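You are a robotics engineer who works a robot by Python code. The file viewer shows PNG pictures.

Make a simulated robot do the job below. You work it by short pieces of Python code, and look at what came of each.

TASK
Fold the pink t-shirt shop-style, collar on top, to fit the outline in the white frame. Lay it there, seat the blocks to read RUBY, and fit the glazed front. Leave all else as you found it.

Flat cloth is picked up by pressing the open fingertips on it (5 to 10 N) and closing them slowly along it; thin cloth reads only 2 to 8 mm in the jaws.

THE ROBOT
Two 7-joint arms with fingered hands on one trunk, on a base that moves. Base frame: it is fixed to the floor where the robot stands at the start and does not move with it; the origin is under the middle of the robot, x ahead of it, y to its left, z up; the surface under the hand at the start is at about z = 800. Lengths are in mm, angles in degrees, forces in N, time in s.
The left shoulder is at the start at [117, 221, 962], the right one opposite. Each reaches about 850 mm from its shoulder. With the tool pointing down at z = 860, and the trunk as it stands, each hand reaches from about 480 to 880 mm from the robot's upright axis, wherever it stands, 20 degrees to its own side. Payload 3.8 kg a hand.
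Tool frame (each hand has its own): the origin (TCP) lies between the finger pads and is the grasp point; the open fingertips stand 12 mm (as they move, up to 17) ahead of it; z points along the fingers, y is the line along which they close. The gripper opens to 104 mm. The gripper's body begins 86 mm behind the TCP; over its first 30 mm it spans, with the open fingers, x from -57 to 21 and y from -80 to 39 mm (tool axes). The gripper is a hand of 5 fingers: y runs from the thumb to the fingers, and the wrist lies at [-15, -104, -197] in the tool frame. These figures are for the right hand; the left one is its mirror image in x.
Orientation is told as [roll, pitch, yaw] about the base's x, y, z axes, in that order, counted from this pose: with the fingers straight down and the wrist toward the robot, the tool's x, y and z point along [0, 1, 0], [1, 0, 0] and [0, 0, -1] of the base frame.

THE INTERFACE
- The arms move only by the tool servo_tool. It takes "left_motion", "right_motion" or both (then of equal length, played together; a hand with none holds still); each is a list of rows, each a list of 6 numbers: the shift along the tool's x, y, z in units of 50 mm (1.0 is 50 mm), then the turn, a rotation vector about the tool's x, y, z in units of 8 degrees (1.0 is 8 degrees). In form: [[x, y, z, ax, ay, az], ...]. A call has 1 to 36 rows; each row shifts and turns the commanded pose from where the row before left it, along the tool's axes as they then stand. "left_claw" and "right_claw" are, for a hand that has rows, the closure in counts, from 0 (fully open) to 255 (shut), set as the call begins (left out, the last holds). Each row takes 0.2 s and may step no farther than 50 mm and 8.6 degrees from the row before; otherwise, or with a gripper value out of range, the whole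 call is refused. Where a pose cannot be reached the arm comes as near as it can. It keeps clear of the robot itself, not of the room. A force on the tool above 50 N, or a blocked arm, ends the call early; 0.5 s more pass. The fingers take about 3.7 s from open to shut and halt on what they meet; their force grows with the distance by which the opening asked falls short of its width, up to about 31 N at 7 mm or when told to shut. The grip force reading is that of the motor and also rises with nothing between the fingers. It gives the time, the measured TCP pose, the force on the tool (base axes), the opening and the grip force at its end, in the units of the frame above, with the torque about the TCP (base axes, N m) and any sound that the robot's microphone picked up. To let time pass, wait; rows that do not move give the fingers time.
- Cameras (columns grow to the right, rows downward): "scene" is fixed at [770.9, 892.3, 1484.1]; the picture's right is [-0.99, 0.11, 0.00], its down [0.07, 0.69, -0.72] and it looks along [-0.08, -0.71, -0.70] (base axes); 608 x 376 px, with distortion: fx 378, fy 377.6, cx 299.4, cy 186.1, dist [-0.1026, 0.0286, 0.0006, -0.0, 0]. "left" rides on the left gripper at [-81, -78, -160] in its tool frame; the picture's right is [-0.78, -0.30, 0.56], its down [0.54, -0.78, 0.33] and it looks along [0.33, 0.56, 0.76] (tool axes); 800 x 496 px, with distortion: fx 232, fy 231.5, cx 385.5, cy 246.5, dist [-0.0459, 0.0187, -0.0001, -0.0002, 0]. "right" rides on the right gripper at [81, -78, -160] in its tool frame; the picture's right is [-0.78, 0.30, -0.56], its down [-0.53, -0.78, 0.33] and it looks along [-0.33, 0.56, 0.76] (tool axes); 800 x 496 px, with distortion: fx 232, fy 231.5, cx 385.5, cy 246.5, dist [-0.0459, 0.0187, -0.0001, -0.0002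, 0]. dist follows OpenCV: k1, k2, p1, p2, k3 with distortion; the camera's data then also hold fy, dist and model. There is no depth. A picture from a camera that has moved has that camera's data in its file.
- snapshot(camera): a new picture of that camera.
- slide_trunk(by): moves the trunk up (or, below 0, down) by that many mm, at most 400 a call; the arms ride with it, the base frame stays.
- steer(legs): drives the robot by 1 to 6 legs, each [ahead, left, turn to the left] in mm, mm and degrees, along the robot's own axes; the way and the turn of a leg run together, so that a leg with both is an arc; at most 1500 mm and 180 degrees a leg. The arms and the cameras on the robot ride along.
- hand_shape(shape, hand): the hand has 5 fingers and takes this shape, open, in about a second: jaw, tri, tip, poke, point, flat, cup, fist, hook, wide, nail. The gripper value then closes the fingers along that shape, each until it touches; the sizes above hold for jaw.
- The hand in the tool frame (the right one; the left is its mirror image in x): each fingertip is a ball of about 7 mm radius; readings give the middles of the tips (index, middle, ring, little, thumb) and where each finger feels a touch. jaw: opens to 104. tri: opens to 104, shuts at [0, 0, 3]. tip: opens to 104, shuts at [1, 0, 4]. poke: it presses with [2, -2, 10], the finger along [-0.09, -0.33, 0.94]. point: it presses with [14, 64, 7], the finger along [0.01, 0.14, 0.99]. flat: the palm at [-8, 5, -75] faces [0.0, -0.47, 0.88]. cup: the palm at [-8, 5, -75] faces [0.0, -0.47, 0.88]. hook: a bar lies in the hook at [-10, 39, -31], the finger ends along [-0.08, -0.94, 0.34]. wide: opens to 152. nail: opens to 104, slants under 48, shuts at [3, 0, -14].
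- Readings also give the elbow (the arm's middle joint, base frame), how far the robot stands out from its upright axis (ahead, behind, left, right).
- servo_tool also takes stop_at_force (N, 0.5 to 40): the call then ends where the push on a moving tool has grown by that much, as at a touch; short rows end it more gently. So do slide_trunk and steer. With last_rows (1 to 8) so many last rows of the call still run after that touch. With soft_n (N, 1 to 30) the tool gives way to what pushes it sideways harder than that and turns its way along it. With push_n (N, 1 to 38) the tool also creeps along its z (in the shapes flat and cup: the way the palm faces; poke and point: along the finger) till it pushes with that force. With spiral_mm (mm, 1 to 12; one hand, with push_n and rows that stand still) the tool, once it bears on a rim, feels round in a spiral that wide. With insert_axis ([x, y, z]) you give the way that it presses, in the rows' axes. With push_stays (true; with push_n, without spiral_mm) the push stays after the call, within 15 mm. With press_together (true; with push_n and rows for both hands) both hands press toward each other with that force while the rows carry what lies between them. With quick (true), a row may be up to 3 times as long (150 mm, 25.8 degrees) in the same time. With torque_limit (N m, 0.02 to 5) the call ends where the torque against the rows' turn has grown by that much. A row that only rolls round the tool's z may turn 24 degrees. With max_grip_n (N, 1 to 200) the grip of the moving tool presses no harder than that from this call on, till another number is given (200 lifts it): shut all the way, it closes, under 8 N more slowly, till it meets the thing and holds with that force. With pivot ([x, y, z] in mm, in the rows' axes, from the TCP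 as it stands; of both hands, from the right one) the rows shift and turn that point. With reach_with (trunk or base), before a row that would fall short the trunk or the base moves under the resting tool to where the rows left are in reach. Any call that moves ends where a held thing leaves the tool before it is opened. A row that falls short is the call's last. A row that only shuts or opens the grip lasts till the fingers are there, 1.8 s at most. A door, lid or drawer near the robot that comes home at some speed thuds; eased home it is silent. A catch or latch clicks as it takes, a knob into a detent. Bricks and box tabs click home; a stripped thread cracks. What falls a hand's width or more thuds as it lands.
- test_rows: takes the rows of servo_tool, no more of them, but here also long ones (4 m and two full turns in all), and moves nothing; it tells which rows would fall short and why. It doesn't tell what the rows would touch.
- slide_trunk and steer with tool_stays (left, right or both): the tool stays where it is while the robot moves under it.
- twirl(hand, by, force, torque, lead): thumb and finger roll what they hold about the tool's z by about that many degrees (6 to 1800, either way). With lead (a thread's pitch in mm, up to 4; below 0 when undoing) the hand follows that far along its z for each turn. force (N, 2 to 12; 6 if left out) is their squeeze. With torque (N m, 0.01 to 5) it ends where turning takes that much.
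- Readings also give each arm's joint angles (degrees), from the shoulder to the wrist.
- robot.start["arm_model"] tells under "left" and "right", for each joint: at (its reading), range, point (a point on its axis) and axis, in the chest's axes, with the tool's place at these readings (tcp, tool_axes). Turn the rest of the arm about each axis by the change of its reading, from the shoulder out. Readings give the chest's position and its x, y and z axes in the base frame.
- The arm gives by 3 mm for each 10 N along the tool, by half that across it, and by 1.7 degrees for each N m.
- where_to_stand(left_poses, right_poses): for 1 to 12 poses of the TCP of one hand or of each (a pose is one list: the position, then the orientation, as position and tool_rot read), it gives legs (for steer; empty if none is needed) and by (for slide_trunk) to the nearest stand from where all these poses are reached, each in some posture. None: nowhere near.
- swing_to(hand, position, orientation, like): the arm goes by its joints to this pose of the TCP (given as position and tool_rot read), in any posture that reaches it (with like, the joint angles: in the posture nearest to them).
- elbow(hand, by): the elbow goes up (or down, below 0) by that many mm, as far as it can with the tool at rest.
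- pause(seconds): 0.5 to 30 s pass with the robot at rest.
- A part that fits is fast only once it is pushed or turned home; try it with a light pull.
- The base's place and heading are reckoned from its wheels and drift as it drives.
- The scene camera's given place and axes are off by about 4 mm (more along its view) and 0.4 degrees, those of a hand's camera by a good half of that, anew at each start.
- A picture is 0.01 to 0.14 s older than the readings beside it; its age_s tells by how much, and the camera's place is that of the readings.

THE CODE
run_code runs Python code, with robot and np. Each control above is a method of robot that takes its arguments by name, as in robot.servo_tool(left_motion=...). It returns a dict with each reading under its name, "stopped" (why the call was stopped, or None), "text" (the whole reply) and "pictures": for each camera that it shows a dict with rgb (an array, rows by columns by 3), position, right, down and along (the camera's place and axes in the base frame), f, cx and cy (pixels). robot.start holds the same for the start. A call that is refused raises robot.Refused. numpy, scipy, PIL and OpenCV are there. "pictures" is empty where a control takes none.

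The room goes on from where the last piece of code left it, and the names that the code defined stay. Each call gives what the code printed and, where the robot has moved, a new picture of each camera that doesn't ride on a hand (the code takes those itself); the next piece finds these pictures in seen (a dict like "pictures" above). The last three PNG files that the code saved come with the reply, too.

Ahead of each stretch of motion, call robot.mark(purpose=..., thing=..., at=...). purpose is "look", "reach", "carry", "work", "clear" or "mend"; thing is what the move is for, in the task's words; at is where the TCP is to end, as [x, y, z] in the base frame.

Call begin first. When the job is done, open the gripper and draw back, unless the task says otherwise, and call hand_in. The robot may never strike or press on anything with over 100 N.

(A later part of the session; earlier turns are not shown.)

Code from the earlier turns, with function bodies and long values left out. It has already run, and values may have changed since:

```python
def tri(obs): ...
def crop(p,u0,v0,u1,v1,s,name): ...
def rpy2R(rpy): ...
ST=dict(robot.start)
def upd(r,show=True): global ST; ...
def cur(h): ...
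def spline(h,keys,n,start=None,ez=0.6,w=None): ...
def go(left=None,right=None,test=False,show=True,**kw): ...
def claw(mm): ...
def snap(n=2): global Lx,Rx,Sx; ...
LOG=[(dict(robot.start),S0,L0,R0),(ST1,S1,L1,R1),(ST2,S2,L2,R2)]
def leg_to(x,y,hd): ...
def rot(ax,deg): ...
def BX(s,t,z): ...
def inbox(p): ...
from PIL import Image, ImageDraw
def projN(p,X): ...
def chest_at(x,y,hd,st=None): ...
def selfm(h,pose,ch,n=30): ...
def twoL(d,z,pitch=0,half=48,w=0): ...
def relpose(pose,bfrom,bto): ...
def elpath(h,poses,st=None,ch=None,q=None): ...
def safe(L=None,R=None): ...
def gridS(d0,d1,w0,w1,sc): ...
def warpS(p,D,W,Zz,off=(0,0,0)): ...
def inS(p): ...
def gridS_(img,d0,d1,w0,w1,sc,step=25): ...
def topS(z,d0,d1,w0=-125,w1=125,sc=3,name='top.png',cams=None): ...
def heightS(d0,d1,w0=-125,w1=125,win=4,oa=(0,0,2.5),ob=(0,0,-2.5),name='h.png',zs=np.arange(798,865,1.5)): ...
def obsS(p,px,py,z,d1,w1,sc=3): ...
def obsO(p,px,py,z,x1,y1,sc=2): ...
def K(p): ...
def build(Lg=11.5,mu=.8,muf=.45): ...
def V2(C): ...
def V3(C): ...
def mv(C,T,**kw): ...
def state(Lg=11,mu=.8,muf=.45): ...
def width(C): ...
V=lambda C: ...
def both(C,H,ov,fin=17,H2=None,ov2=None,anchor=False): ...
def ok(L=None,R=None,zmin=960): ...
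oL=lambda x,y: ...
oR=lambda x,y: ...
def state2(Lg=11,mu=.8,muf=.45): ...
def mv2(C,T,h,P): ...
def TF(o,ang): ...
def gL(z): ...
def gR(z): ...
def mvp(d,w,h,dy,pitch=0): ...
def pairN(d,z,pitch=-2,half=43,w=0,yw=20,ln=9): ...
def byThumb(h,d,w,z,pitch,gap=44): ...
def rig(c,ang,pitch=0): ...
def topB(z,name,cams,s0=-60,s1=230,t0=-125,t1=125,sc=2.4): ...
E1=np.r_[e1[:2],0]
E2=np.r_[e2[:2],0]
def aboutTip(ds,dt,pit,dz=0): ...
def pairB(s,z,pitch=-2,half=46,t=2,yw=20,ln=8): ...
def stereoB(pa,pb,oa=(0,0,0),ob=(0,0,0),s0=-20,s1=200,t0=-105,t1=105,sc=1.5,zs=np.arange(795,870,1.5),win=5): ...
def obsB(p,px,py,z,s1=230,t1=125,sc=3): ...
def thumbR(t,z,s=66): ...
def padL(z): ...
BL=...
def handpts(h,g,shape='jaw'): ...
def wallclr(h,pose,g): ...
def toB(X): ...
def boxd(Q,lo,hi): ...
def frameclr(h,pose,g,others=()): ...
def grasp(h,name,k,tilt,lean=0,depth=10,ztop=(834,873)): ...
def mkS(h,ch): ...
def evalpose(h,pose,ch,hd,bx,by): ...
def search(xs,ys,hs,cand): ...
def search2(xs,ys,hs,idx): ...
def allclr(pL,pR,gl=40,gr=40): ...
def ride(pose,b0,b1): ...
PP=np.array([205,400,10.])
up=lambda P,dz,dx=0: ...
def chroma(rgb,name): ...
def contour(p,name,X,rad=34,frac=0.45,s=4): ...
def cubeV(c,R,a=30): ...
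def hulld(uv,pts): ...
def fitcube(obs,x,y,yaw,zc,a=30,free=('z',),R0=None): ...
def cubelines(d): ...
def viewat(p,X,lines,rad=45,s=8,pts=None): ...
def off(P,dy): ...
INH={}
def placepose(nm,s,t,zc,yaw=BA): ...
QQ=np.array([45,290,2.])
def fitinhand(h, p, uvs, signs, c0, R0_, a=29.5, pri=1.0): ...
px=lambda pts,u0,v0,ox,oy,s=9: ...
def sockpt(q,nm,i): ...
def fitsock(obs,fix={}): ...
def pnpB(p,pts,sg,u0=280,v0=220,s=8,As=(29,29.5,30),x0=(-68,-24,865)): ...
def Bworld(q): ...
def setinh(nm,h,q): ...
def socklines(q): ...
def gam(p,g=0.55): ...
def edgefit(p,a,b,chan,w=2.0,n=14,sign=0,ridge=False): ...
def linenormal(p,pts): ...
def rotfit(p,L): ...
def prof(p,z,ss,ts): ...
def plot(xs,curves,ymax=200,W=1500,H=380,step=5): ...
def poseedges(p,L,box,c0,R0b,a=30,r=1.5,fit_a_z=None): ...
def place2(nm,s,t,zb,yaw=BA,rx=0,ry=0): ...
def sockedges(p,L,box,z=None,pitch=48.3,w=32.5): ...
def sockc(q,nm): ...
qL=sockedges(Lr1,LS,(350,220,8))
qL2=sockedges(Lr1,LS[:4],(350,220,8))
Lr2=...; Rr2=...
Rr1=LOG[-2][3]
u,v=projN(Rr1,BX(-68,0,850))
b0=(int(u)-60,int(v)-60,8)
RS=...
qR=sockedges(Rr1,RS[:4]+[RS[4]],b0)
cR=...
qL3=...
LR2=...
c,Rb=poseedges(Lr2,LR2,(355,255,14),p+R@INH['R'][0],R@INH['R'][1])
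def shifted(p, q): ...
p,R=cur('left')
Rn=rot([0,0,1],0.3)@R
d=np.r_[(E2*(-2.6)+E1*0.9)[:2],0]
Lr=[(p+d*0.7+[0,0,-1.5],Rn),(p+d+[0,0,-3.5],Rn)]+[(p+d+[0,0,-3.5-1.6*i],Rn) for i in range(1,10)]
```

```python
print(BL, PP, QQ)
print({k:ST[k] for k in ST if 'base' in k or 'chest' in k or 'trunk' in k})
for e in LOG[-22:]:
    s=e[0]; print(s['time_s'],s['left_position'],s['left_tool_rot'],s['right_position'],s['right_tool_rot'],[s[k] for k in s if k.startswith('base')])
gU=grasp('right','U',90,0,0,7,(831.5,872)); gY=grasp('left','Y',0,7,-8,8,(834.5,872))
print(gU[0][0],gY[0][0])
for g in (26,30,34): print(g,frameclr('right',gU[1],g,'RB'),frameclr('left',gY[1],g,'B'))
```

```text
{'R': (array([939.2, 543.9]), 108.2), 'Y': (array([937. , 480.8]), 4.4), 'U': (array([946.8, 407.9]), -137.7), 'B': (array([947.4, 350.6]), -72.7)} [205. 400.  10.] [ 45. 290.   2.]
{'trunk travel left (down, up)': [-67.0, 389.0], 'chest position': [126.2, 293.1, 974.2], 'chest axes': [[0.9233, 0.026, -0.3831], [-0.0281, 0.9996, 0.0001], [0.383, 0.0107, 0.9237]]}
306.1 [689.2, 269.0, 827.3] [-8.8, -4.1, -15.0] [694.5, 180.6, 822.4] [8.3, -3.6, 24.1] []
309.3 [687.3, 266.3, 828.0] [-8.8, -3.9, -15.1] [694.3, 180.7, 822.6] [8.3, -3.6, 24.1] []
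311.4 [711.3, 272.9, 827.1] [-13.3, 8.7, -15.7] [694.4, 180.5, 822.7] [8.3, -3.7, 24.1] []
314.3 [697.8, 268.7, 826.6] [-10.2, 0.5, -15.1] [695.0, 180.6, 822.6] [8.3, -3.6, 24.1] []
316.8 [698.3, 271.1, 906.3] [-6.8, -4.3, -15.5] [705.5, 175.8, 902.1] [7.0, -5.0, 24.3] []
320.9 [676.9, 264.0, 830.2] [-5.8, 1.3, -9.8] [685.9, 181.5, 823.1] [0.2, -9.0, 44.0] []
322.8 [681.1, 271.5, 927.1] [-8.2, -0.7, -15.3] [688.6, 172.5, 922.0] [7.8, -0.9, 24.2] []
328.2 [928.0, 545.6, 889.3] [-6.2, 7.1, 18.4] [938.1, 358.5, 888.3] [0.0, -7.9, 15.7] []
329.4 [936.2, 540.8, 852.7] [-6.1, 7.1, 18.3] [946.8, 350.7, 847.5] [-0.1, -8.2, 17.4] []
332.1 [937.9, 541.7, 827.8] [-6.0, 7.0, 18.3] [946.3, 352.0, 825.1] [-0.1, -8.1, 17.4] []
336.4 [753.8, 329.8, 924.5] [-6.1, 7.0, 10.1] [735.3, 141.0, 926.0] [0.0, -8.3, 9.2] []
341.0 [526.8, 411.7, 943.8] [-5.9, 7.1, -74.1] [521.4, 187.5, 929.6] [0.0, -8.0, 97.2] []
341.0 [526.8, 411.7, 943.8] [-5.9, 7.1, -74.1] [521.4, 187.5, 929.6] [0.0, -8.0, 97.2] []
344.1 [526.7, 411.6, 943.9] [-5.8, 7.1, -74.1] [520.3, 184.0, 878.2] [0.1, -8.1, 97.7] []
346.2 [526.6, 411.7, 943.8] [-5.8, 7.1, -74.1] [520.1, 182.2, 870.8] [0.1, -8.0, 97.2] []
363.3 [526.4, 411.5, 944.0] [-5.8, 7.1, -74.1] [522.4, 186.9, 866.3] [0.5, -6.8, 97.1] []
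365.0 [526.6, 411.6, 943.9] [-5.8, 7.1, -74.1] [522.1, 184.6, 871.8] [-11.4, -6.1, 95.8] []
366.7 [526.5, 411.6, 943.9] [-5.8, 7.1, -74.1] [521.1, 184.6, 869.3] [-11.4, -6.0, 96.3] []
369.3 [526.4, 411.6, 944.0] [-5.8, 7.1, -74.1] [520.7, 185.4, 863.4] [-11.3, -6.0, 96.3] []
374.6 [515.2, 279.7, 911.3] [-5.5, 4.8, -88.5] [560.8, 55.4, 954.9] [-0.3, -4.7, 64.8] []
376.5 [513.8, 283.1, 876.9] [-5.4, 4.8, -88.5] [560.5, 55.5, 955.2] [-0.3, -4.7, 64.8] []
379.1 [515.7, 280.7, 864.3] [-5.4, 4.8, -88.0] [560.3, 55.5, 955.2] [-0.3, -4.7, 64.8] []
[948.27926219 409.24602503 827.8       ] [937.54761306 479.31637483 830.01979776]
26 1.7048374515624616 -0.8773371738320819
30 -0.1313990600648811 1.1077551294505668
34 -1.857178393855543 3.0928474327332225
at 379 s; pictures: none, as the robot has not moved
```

```python
def grasp2(h,name,k,tilt,lean,depth,ztop,cx):
    c,yaw=BL[name]; R=rpy2R([0,0,yaw+k])@rot([1,0,0],tilt)@rot([0,1,0],lean)
    return (np.r_[c,ztop-depth]-R@np.array([cx,0,3.3]),R)
gY=grasp2('left','Y',0,7,-8,7,834.5,4.5); gU=grasp2('right','U',90,0,0,6,831.5,-2)
b0=np.array(ST['robot x, y, heading'])
preL=ride(up(gY,100,-20),PP,b0); wR2=(np.array([885,265,935.]),rpy2R([0,0,-5])); preR=ride(wR2,PP,b0)
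p,R=cur('left')
Lr=spline('left',[(p+[0,0,32],R),(p+[12,0,62],R),preL],18,w=[1.3,1,5])
Rr=spline('right',[preR],18)
print(preL[0],preR[0],ok(Lr,Rr),min(frameclr('left',a,32) for a in Lr[3:]))
_=go(Lr,Rr,test=True)
for h,P in (('left',Lr),('right',Rr)):
    E,Qs,e=elpath(h,P); print(h,E[-1].round(),ride((E[-1],np.eye(3)),b0,PP)[0].round())
ch=chest_at(*PP)
E,Qs,e=elpath('left',Lr); qL_=Qs[-1]; E,Qs,e=elpath('right',Rr); qR_=Qs[-1]
print(elpath('left',spline('left',[gY],5,start=up(gY,100,-20)),ch=ch,q=qL_))
print(elpath('right',spline('right',[up(gU,62,-14),gU],8,start=wR2),ch=ch,q=qR_))
print(wallclr('right',gU,40),wallclr('left',gY,40),allclr(gY,wR2))
```

```text
left err 0.0 lowest elbow [411. 658. 989.] max y 658.0 end [ 433.  507. 1057.] q end [132.   3. -92.  46.  92. -75.  43.] max q4 104.0
right err 0.0 lowest elbow [ 271. -201.  984.] max y -140.0 end [ 359. -140. 1027.] q end [132.  54. -87.  96.  73. -87.  56.] max q4 108.0
hands 79
[761.8098891  261.75154379 931.36513708] [698.07651658  57.07245888 935.        ] True 13.119321648252232
every row is in reach
left fingertips at the last pose, as now bent (base frame): [[779.0, 255.0, 927.0], [779.0, 272.0, 926.0], [776.0, 288.0, 927.0], [781.0, 305.0, 936.0], [740.0, 264.0, 932.0]]
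right fingertips at the last pose, as now bent (base frame): [[724.0, 56.0, 931.0], [721.0, 40.0, 931.0], [718.0, 24.0, 935.0], [716.0, 8.0, 947.0], [672.0, 63.0, 932.0]]
left_motion max step 26.1 8.9
right_motion max step 10.0 5.6
left [ 433.  507. 1057.] [ 557.  671. 1057.]
right [ 359. -140. 1027.] [ 579.   20. 1027.]
(array([[ 558.38559776,  672.72293509, 1051.00694059],
       [ 561.23789944,  674.84890802, 1040.98539454],
       [ 564.30071814,  675.60601615, 1029.27014383],
       [ 566.86347676,  674.87674835, 1018.43194365],
       [ 568.36452998,  673.75371739, 1011.4617301 ]]), array([[131.0803593 ,   2.99070435, -93.01048629,  47.02646278,  91.12483547, -73.467399  ,  43.09233761],
       [129.12162099,   3.29539917, -93.96866634,  47.92195981,  90.17507884, -71.34208312,  43.81228851],
       [126.85093492,   3.32748332, -94.96400393,  48.27586201,  89.05794885, -68.99600152,  44.35882997],
       [124.76096545,   3.09122215, -95.75247783,  48.02225728,  88.03860546, -66.95522445,  44.6051209 ],
       [123.41966116,   2.81865306, -96.18818057,  47.59142746,  87.39881292, -65.70559756,  44.63722729]]), np.float64(1.0238087144853854e-05))
(array([[ 591.7595151 ,   40.60252467, 1036.0420446 ],
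       [ 607.49704595,   74.579048  , 1049.71358097],
       [ 620.46105814,  117.93853495, 1063.16586587],
       [ 627.92991048,  163.90330159, 1071.09201366],
       [ 630.82227521,  204.89978386, 1070.77212141],
       [ 632.05714867,  233.69332671, 1063.19524904],
       [ 638.94625806,  233.84388759, 1042.89730225],
       [ 643.56293476,  234.203735  , 1025.40736324]]), array([[ 133.36256806,   48.8059833 ,  -88.85353055,   94.0968355 ,   71.73520937,  -89.19478495,   62.228565  ],
       [ 135.01566902,   41.07154469,  -92.30465779,   89.32824168,   71.41657796,  -91.42935324,   70.81254119],
       [ 136.49617657,   31.85584215,  -96.5611325 ,   81.97639872,   72.47731259,  -93.48078566,   79.68510348],
       [ 137.1564754 ,   22.56022759, -101.01759625,   72.6851454 ,   74.81405727,  -95.10941314,   87.3451755 ],
       [ 136.68780394,   14.47728025, -105.22751466,   62.76013126,   77.67560372,  -96.42404272,   93.14981608],
       [ 135.13834092,    8.85888317, -108.40531717,   54.21951657,   79.77600465,  -97.42638027,   96.8896519 ],
       [ 130.79586267,    9.11607526, -106.79686392,   53.91092548,   75.98350155,  -95.92830781,   97.97931425],
       [ 127.12612667,    9.24373355, -105.44198654,   53.55889541,   72.77739547,  -94.66606347,   98.88790195]]), np.float64(4.010933554286602e-05))
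22.418668667207044 12.215169144126435 83.66271599041723
at 379 s; pictures: scene
```

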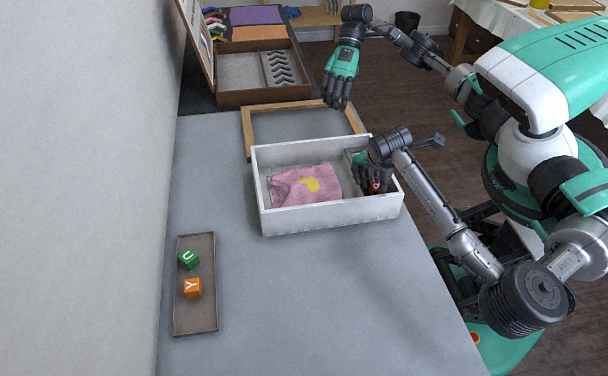

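```python
Lr=spline('left',[(p+[0,0,32],R),(p+[12,0,62],R),preL],21,w=[1.2,0.9,5.5])
Rr=spline('right',[preR],21)
robot.mark(purpose='clear',thing='block R',at=(p+[12,0,62]).round().tolist())
upd(robot.servo_tool(left_motion=[[0]*6]*2,left_claw=claw(33.5)),False); print(ST['left_finger_gap'],ST['left_force'],ST.get('left_touch'))
if ST['left_finger_gap']>31:
    robot.mark(purpose='reach',thing='blocks Y and U',at=preL[0].round().tolist())
    go(Lr,Rr,right_claw=claw(42))
    snap(12)
    Image.fromarray(Rx['rgb']).resize((1600,992),Image.BICUBIC).save('r.png')
    crop(Sx,240,90,420,240,6,'s.png')
```

```text
35.3 [0.4, -2.0, 0.0] [None, None, None, None, [-0.3, -43.9, -16.7]]
t 385.8 stopped: None
  left [761.1, 262.7, 932.2] [-8.1, 6.9, -4.2] F [-0.4, -0.2, 0.0] gap 34.3 gf 0.1 el [433.1, 510.0, 1057.0] q [132.5, 3.2, -92.2, 47.0, 91.5, -74.9, 42.8]
  right [697.8, 58.4, 935.4] [0.1, 0.0, -13.3] F [-1.0, 0.6, 0.3] gap 41.9 gf 0.1 el [365.9, -139.1, 1011.9] q [126.8, 53.5, -79.4, 96.7, 69.8, -90.4, 55.1]
 extra {"left joints allow a turn about the tool's z of": [50.0, -30.0], "right joints allow a turn about the tool's z of": [100.0, -120.0], 'stops so far': 1}
at 386 s; pictures: scene, r.png, s.png
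```

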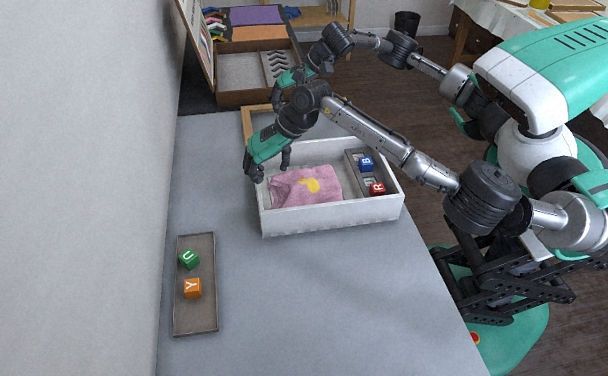

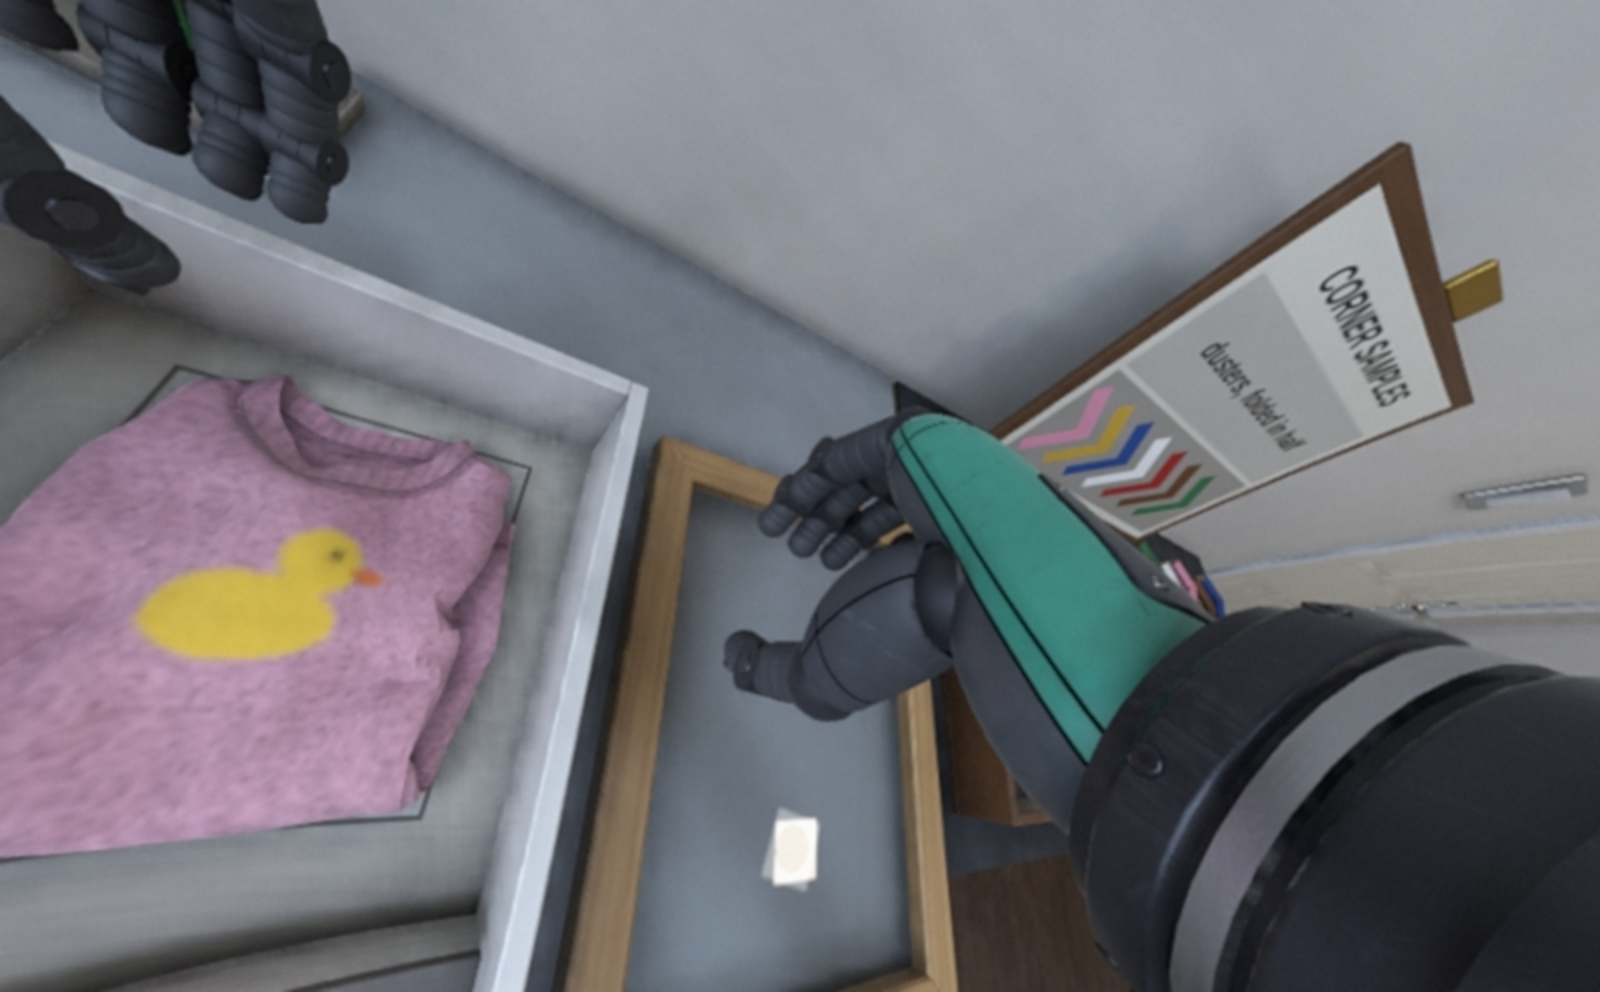

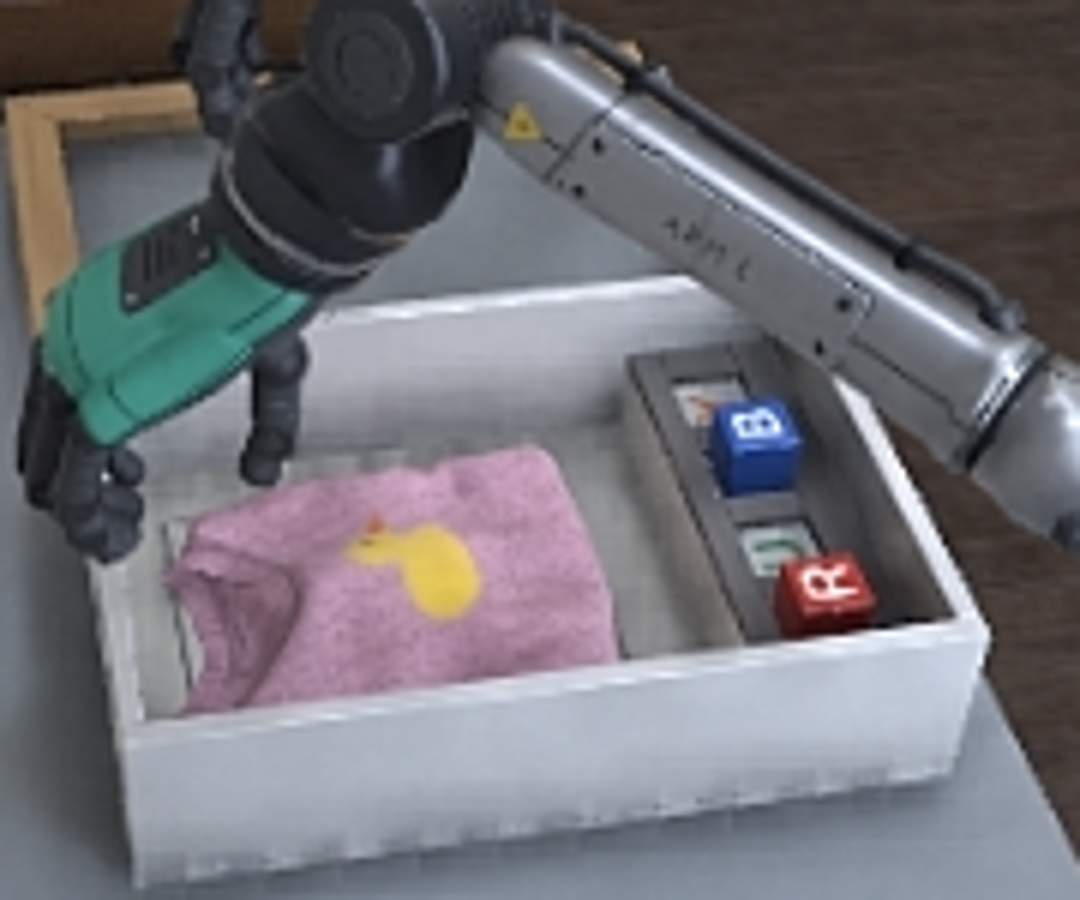

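```python
GLpics=[LOG[-1],LOG[-2],LOG[-3],LOG[-4]]
lg=leg_to(*PP); print(lg)
robot.mark(purpose='reach',thing='block Y',at=up(gY,100,-20)[0].round().tolist())
upd(robot.steer(legs=[lg])); print(ST['robot x, y, heading'])
hY=up(gY,58,-12)
Lr=spline('left',[hY],5)
if ST['stopped'] is None and ok(Lr,None):
    robot.mark(purpose='reach',thing='block Y',at=hY[0].round().tolist())
    go(Lr,None,left_claw=claw(42))
snap(16)
obs=[(p_,contour(p_,'Y',[937,481,819])) for p_ in (Lx,Rx)]
dY=fitcube(obs[:1],937,481,4.4,819.5,29.5,free=()); print(dY)
print(fitcube(obs[:1],937,481,4.4,819.5,29.5,free=('z',)))
print(fitcube(obs,937,481,4.4,819.5,29.5,free=('z',)))
Image.fromarray(np.hstack([viewat(p_,[937,481,819],cubelines(dY),pts=k) for p_,k in obs])).save('l.png')
```

```text
[169.76359326791987, 92.45683775307448, 8.5]
t 388.5 stopped: None
  left [918.1, 480.0, 931.8] [-8.1, 6.9, 4.4] F [-0.1, 0.1, -0.1] gap 34.3 gf 0.1 el [555.9, 674.0, 1057.1] q [132.5, 3.1, -92.2, 46.9, 91.5, -74.9, 42.7]
  right [886.2, 268.1, 934.3] [0.1, 0.0, -4.6] F [-0.9, 0.4, 0.2] gap 41.9 gf 0.1 el [586.2, 23.1, 1010.9] q [126.7, 53.5, -79.4, 96.7, 69.8, -90.3, 55.0]
 extra {'stops so far': 1}
[205.8, 402.4, 10.4]
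left err 0.0 lowest elbow [ 562.  677. 1038.] max y 677.0 end [ 562.  677. 1038.] q end [129.   3. -94.  48.  90. -71.  44.] max q4 48.0
t 390.1 stopped: None
  left [925.5, 476.8, 889.9] [-8.0, 6.8, 4.5] F [-0.1, -0.2, 0.0] gap 40.9 gf 0.1 el [562.0, 677.0, 1037.0] q [128.5, 3.5, -93.0, 48.8, 88.7, -71.3, 44.5]
  right [885.3, 267.3, 934.9] [0.1, -0.1, -4.7] F [-1.1, 0.3, 0.3] gap 41.9 gf 0.0 el [585.9, 23.1, 1012.0] q [126.8, 53.5, -79.4, 96.6, 69.8, -90.3, 55.0]
 extra {"left joints allow a turn about the tool's z of": [50.0, -30.0], 'stops so far': 1}
{'x': 936.18, 'y': 480.71, 'yaw': 5.22, 'z': 819.5, 'a': 29.5, 'rx': 0.0, 'ry': 0.0, 'med': 0.45}
{'x': 938.48, 'y': 484.09, 'yaw': 5.87, 'z': 809.7, 'a': 29.5, 'rx': 0.0, 'ry': 0.0, 'med': 0.25}
{'x': 937.32, 'y': 485.26, 'yaw': 5.02, 'z': 806.37, 'a': 29.5, 'rx': 0.0, 'ry': 0.0, 'med': 0.33}
at 390 s; pictures: scene, l.png
```

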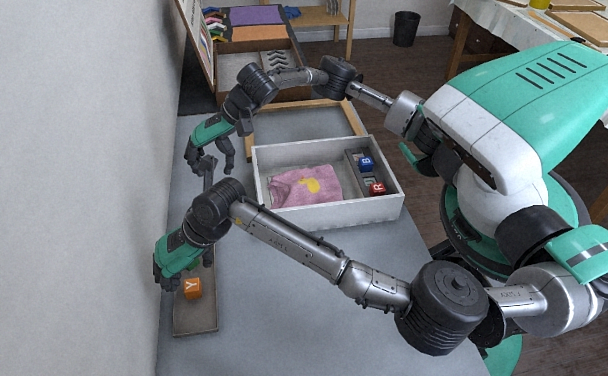

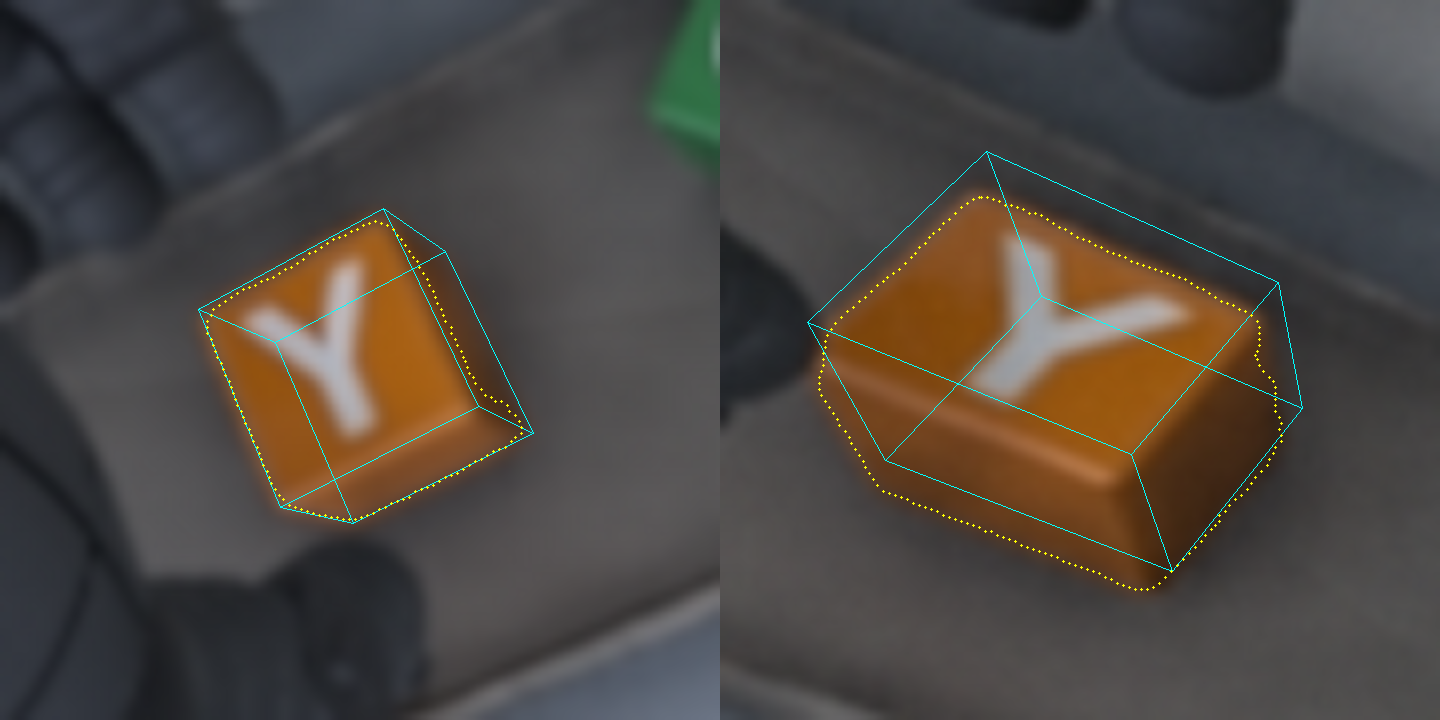

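```python
BL['Y']=(np.array([936.5,481.3]),5.0)
gY=grasp2('left','Y',0,7,-8,8.5,834.5,4.0); print(gY[0],wallclr('left',gY,42))
Lr=spline('left',[up(gY,24),gY],7,w=[1.2,1])
robot.mark(purpose='reach',thing='block Y',at=gY[0].round().tolist())
go(Lr[:3],None); 
Lr=spline('left',[up(gY,14),gY],5,ez=0.3)
go(Lr,None,stop_at_force=5)
snap(8)
Image.fromarray(np.hstack([viewat(Lx,[937,481,819],[],rad=50,s=7),viewat(Rx,[937,481,819],[],rad=50,s=7)])).save('l.png')
```

```text
[937.26952712 477.85214755 829.79606921] 12.086025566716785
t 391.2 stopped: None
  left [935.6, 477.3, 861.5] [-8.0, 7.0, 4.9] F [-0.5, -0.1, -0.3] gap 40.9 gf 0.0 el [566.8, 671.9, 1022.0] q [125.5, 2.3, -93.5, 46.5, 87.2, -69.2, 44.1]
  right [885.1, 267.4, 935.2] [0.1, -0.1, -4.7] F [-1.2, 0.4, 0.5] gap 41.9 gf 0.0 el [585.9, 23.1, 1012.0] q [126.8, 53.5, -79.4, 96.7, 69.8, -90.3, 55.0]
 extra {"left joints allow a turn about the tool's z of": [50.0, -30.0], 'stops so far': 1}
t 393.5 stopped: None
  left [937.3, 477.8, 830.3] [-8.0, 6.9, 5.0] F [-0.2, -0.2, -0.3] gap 40.9 gf 0.0 el [568.0, 677.2, 1012.0] q [123.9, 3.1, -96.6, 48.6, 87.4, -65.7, 45.8]
  right [885.3, 267.4, 934.9] [0.1, 0.0, -4.7] F [-1.1, 0.3, 0.3] gap 41.9 gf 0.2 el [586.0, 23.0, 1011.1] q [126.8, 53.5, -79.4, 96.6, 69.8, -90.4, 54.9]
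 extra {"left joints allow a turn about the tool's z of": [50.0, -30.0], 'stops so far': 1}
at 394 s; pictures: scene, l.png
```

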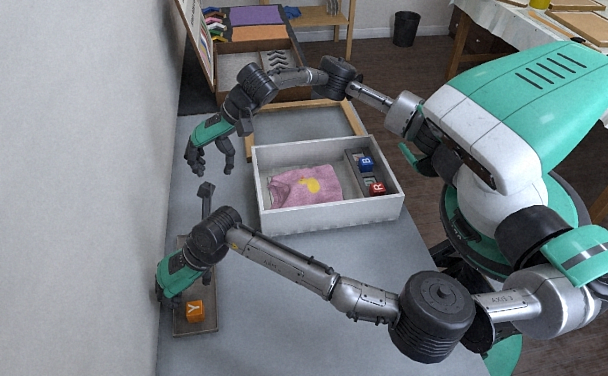

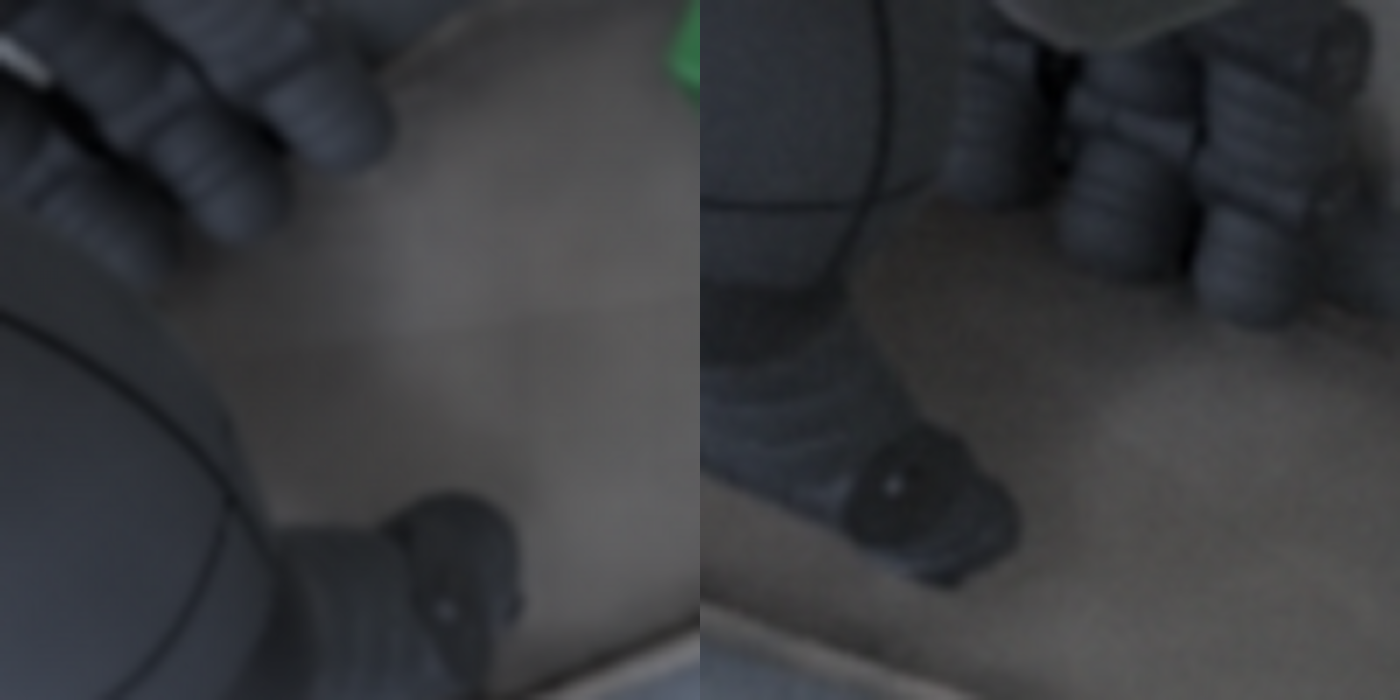

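```python
snap(16)
crop(Sx,140,230,260,350,9,'s.png')
Image.fromarray(gam(Lx,0.7)['rgb']).resize((1600,992),Image.BICUBIC).save('l.png')
Image.fromarray(gam(Rx,0.7)['rgb']).resize((1600,992),Image.BICUBIC).save('r.png')
print(ST['text'][-900:])
```

```text
], [43.7, 29.8, -12.2], [0.2, -28.7, 3.7]]
left_joint angles: [123.9, 3.1, -96.6, 48.6, 87.4, -65.7, 45.8]
left_elbow: [568.0, 677.2, 1012.0]
right_position: [885.3, 267.4, 934.9]
right_tool_rot: [0.1, 0.0, -4.7]
right_force: [-1.1, 0.3, 0.3]
right_wrist_torque: [-0.05, -0.13, -0.03]
right_finger_gap: 41.9
right_grasp_force: 0.2
right_shape: jaw
right_fingertips: [[6.5, 27.5, 4.2], [-11.0, 29.1, 3.2], [-26.6, 27.3, 0.0], [-42.7, 30.4, -11.7], [0.3, -28.4, 2.1]]
right_joint angles: [126.8, 53.5, -79.4, 96.6, 69.8, -90.4, 54.9]
right_elbow: [586.0, 23.0, 1011.1]
left joints allow a turn about the tool's z of: [50.0, -30.0]
trunk travel left (down, up): [-66.0, 390.0]
robot x, y, heading: [205.6, 402.2, 10.4]
stands out: [800.0, 340.0, 340.0, 510.0]
chest position: [285.7, 414.6, 973.0]
chest axes: [[0.9081, 0.1643, -0.3851], [-0.178, 0.984, 0.0001], [0.379, 0.0685, 0.9229]]
stops so far: 1
at 394 s; pictures: s.png, l.png, r.png
```

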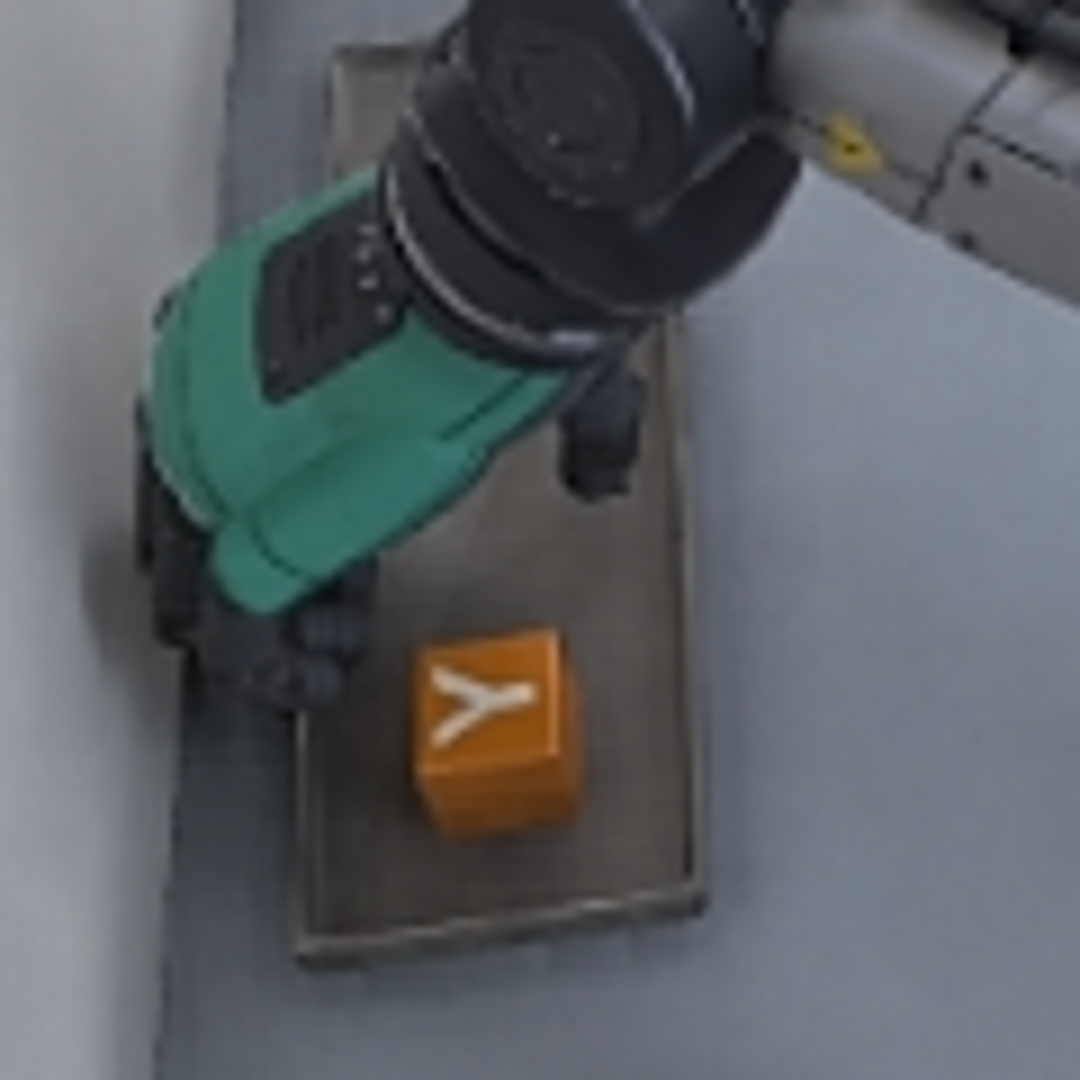

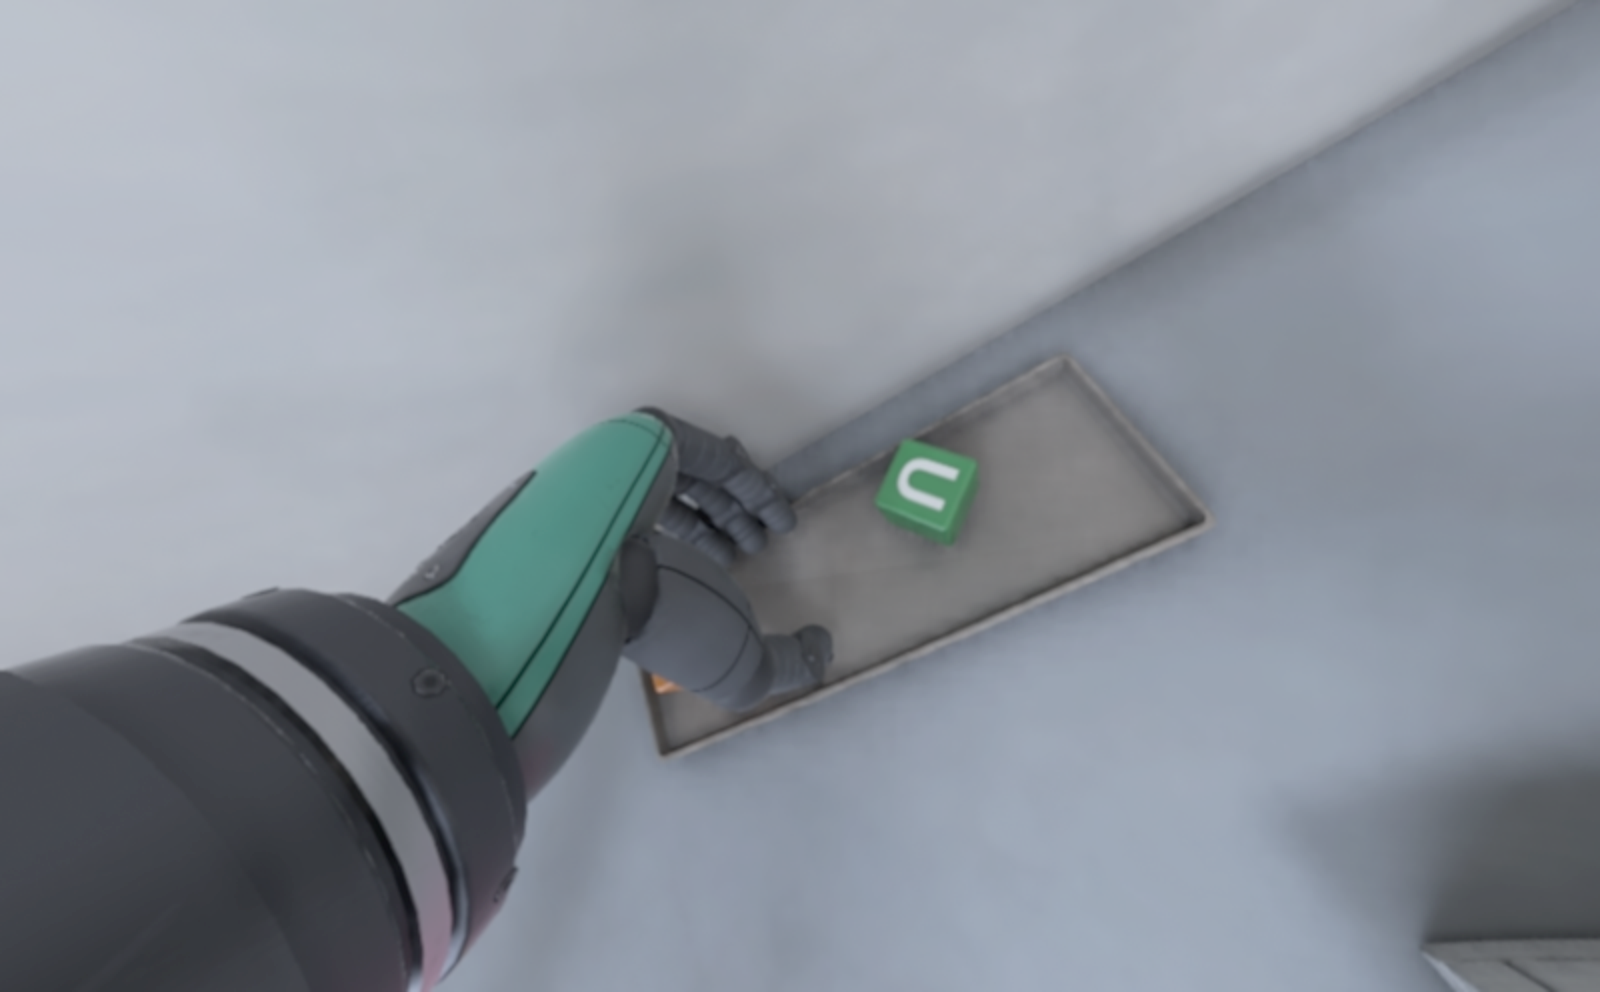

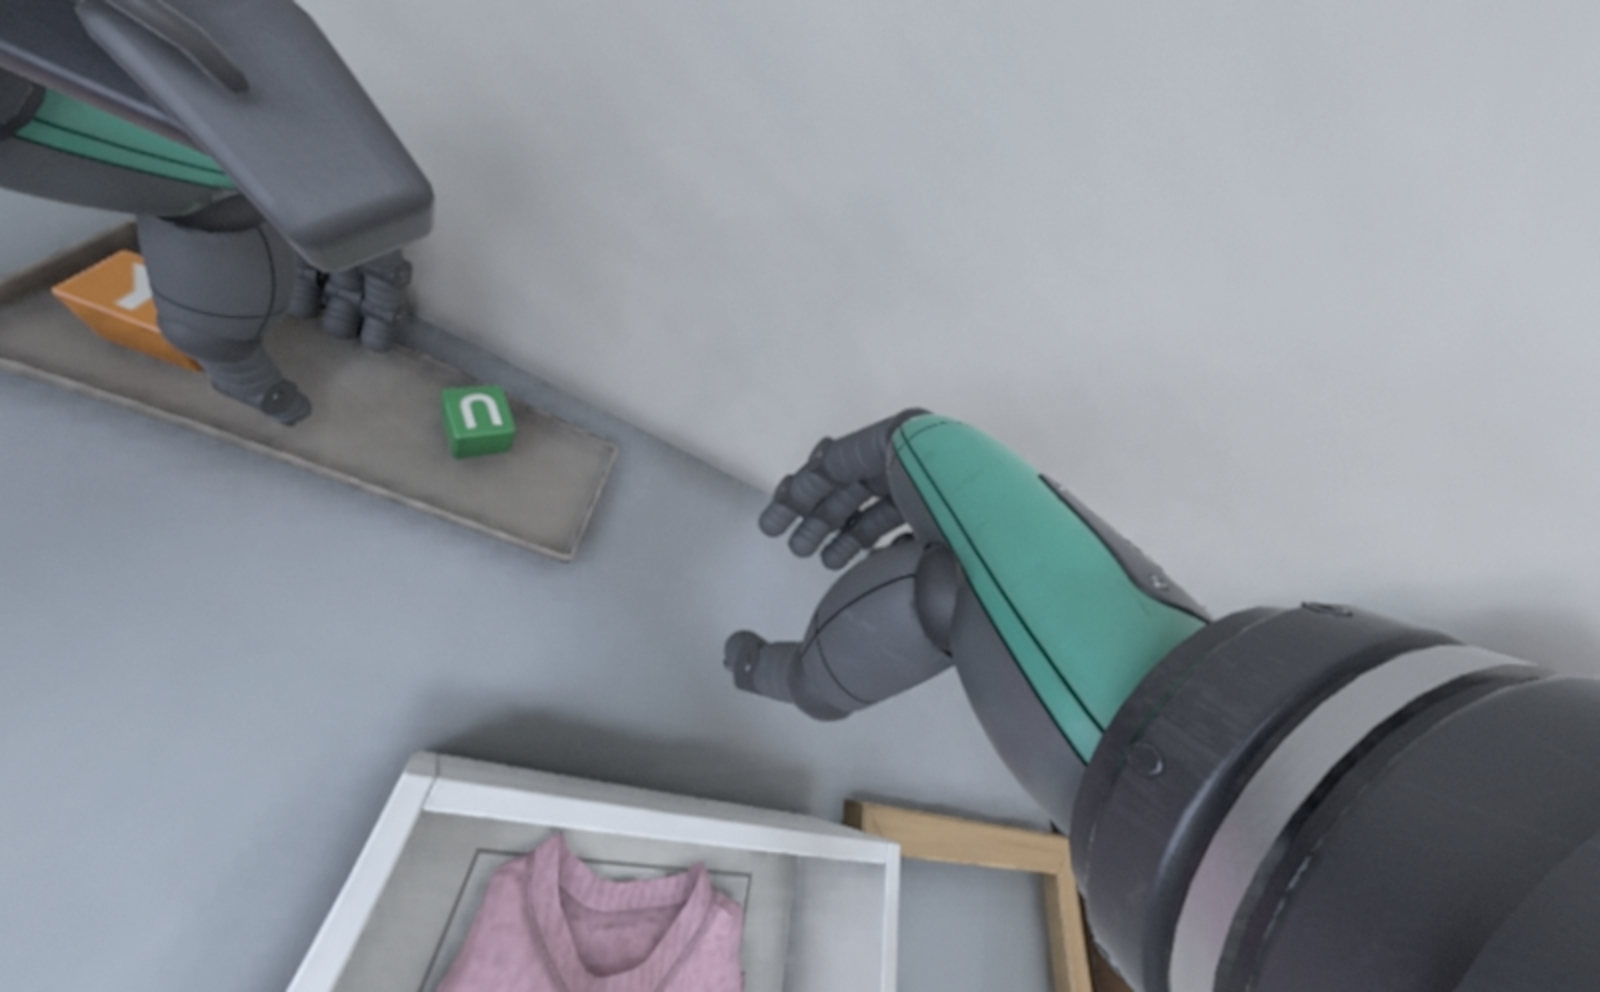

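```python
S0=LOG[-3][1]
def fitS(p,x,y):
    k=contour(p,'Y',[x,y,817],rad=20); d=fitcube([(p,k)],x,y,5,817,29.5,free=()); print(d); return d,k
d0,k0=fitS(S0,940,474); d1,k1=fitS(Sx,935,530)
Image.fromarray(np.hstack([viewat(S0,[940,474,817],cubelines(d0),rad=22,s=14,pts=k0),viewat(Sx,[935,530,817],cubelines(d1),rad=22,s=14,pts=k1)])).save('l.png')
print(np.array([936.5,481.3])+[d1['x']-d0['x'],d1['y']-d0['y']], d1['yaw']-d0['yaw']+5)
```

```text
{'x': 941.91, 'y': 477.76, 'yaw': 9.0, 'z': 817.0, 'a': 29.5, 'rx': 0.0, 'ry': 0.0, 'med': 0.31}
{'x': 933.19, 'y': 528.98, 'yaw': 9.63, 'z': 817.0, 'a': 29.5, 'rx': 0.0, 'ry': 0.0, 'med': 0.36}
[927.78 532.52] 5.630000000000001
at 394 s; pictures: l.png
```

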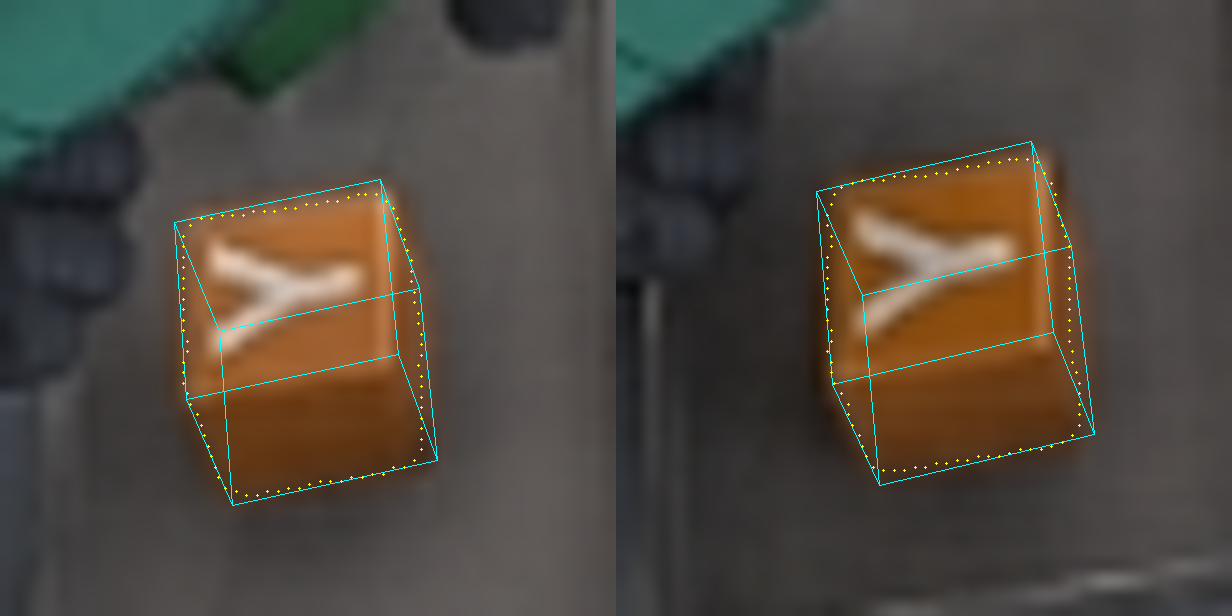

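```python
BL['Y']=(np.array([927.8,532.5]),5.0)
gY=grasp2('left','Y',0,7,-8,8.5,834.5,4.0)
p,R=cur('left')
Lr=spline('left',[(p+[-1,4,24],R),up(gY,26)],6,w=[1,1.6])
if ok(Lr,None):
    robot.mark(purpose='mend',thing='block Y',at=up(gY,26)[0].round().tolist())
    go(Lr,None)
snap(12)
k=contour(Lx,'Y',[928,532,819]); dY=fitcube([(Lx,k)],928,532,5,818,29.5,free=()); print(dY)
Image.fromarray(np.hstack([viewat(gam(Lx,0.7),[928,532,819],cubelines(dY),pts=k),viewat(Sx,[933,529,817],cubelines(d1),rad=45,s=8)])).save('l.png')
```

```text
left err 0.0 lowest elbow [ 568.  675. 1016.] max y 719.0 end [ 557.  719. 1024.] q end [126.  12. -96.  55.  89. -67.  44.] max q4 55.0
t 395.2 stopped: None
  left [929.2, 529.6, 856.1] [-8.1, 6.9, 5.0] F [-0.1, 0.1, -0.2] gap 40.9 gf 0.0 el [556.9, 719.9, 1021.0] q [125.4, 11.9, -93.9, 55.4, 87.1, -68.3, 43.4]
  right [885.3, 267.3, 934.9] [0.1, 0.0, -4.7] F [-1.3, 0.5, 0.3] gap 41.9 gf 0.1 el [586.0, 23.0, 1011.1] q [126.8, 53.5, -79.4, 96.6, 69.8, -90.3, 54.9]
 extra {"left joints allow a turn about the tool's z of": [50.0, -40.0], 'stops so far': 1}
{'x': 927.32, 'y': 532.09, 'yaw': 5.08, 'z': 818.0, 'a': 29.5, 'rx': 0.0, 'ry': 0.0, 'med': 0.26}
at 395 s; pictures: scene, l.png
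```

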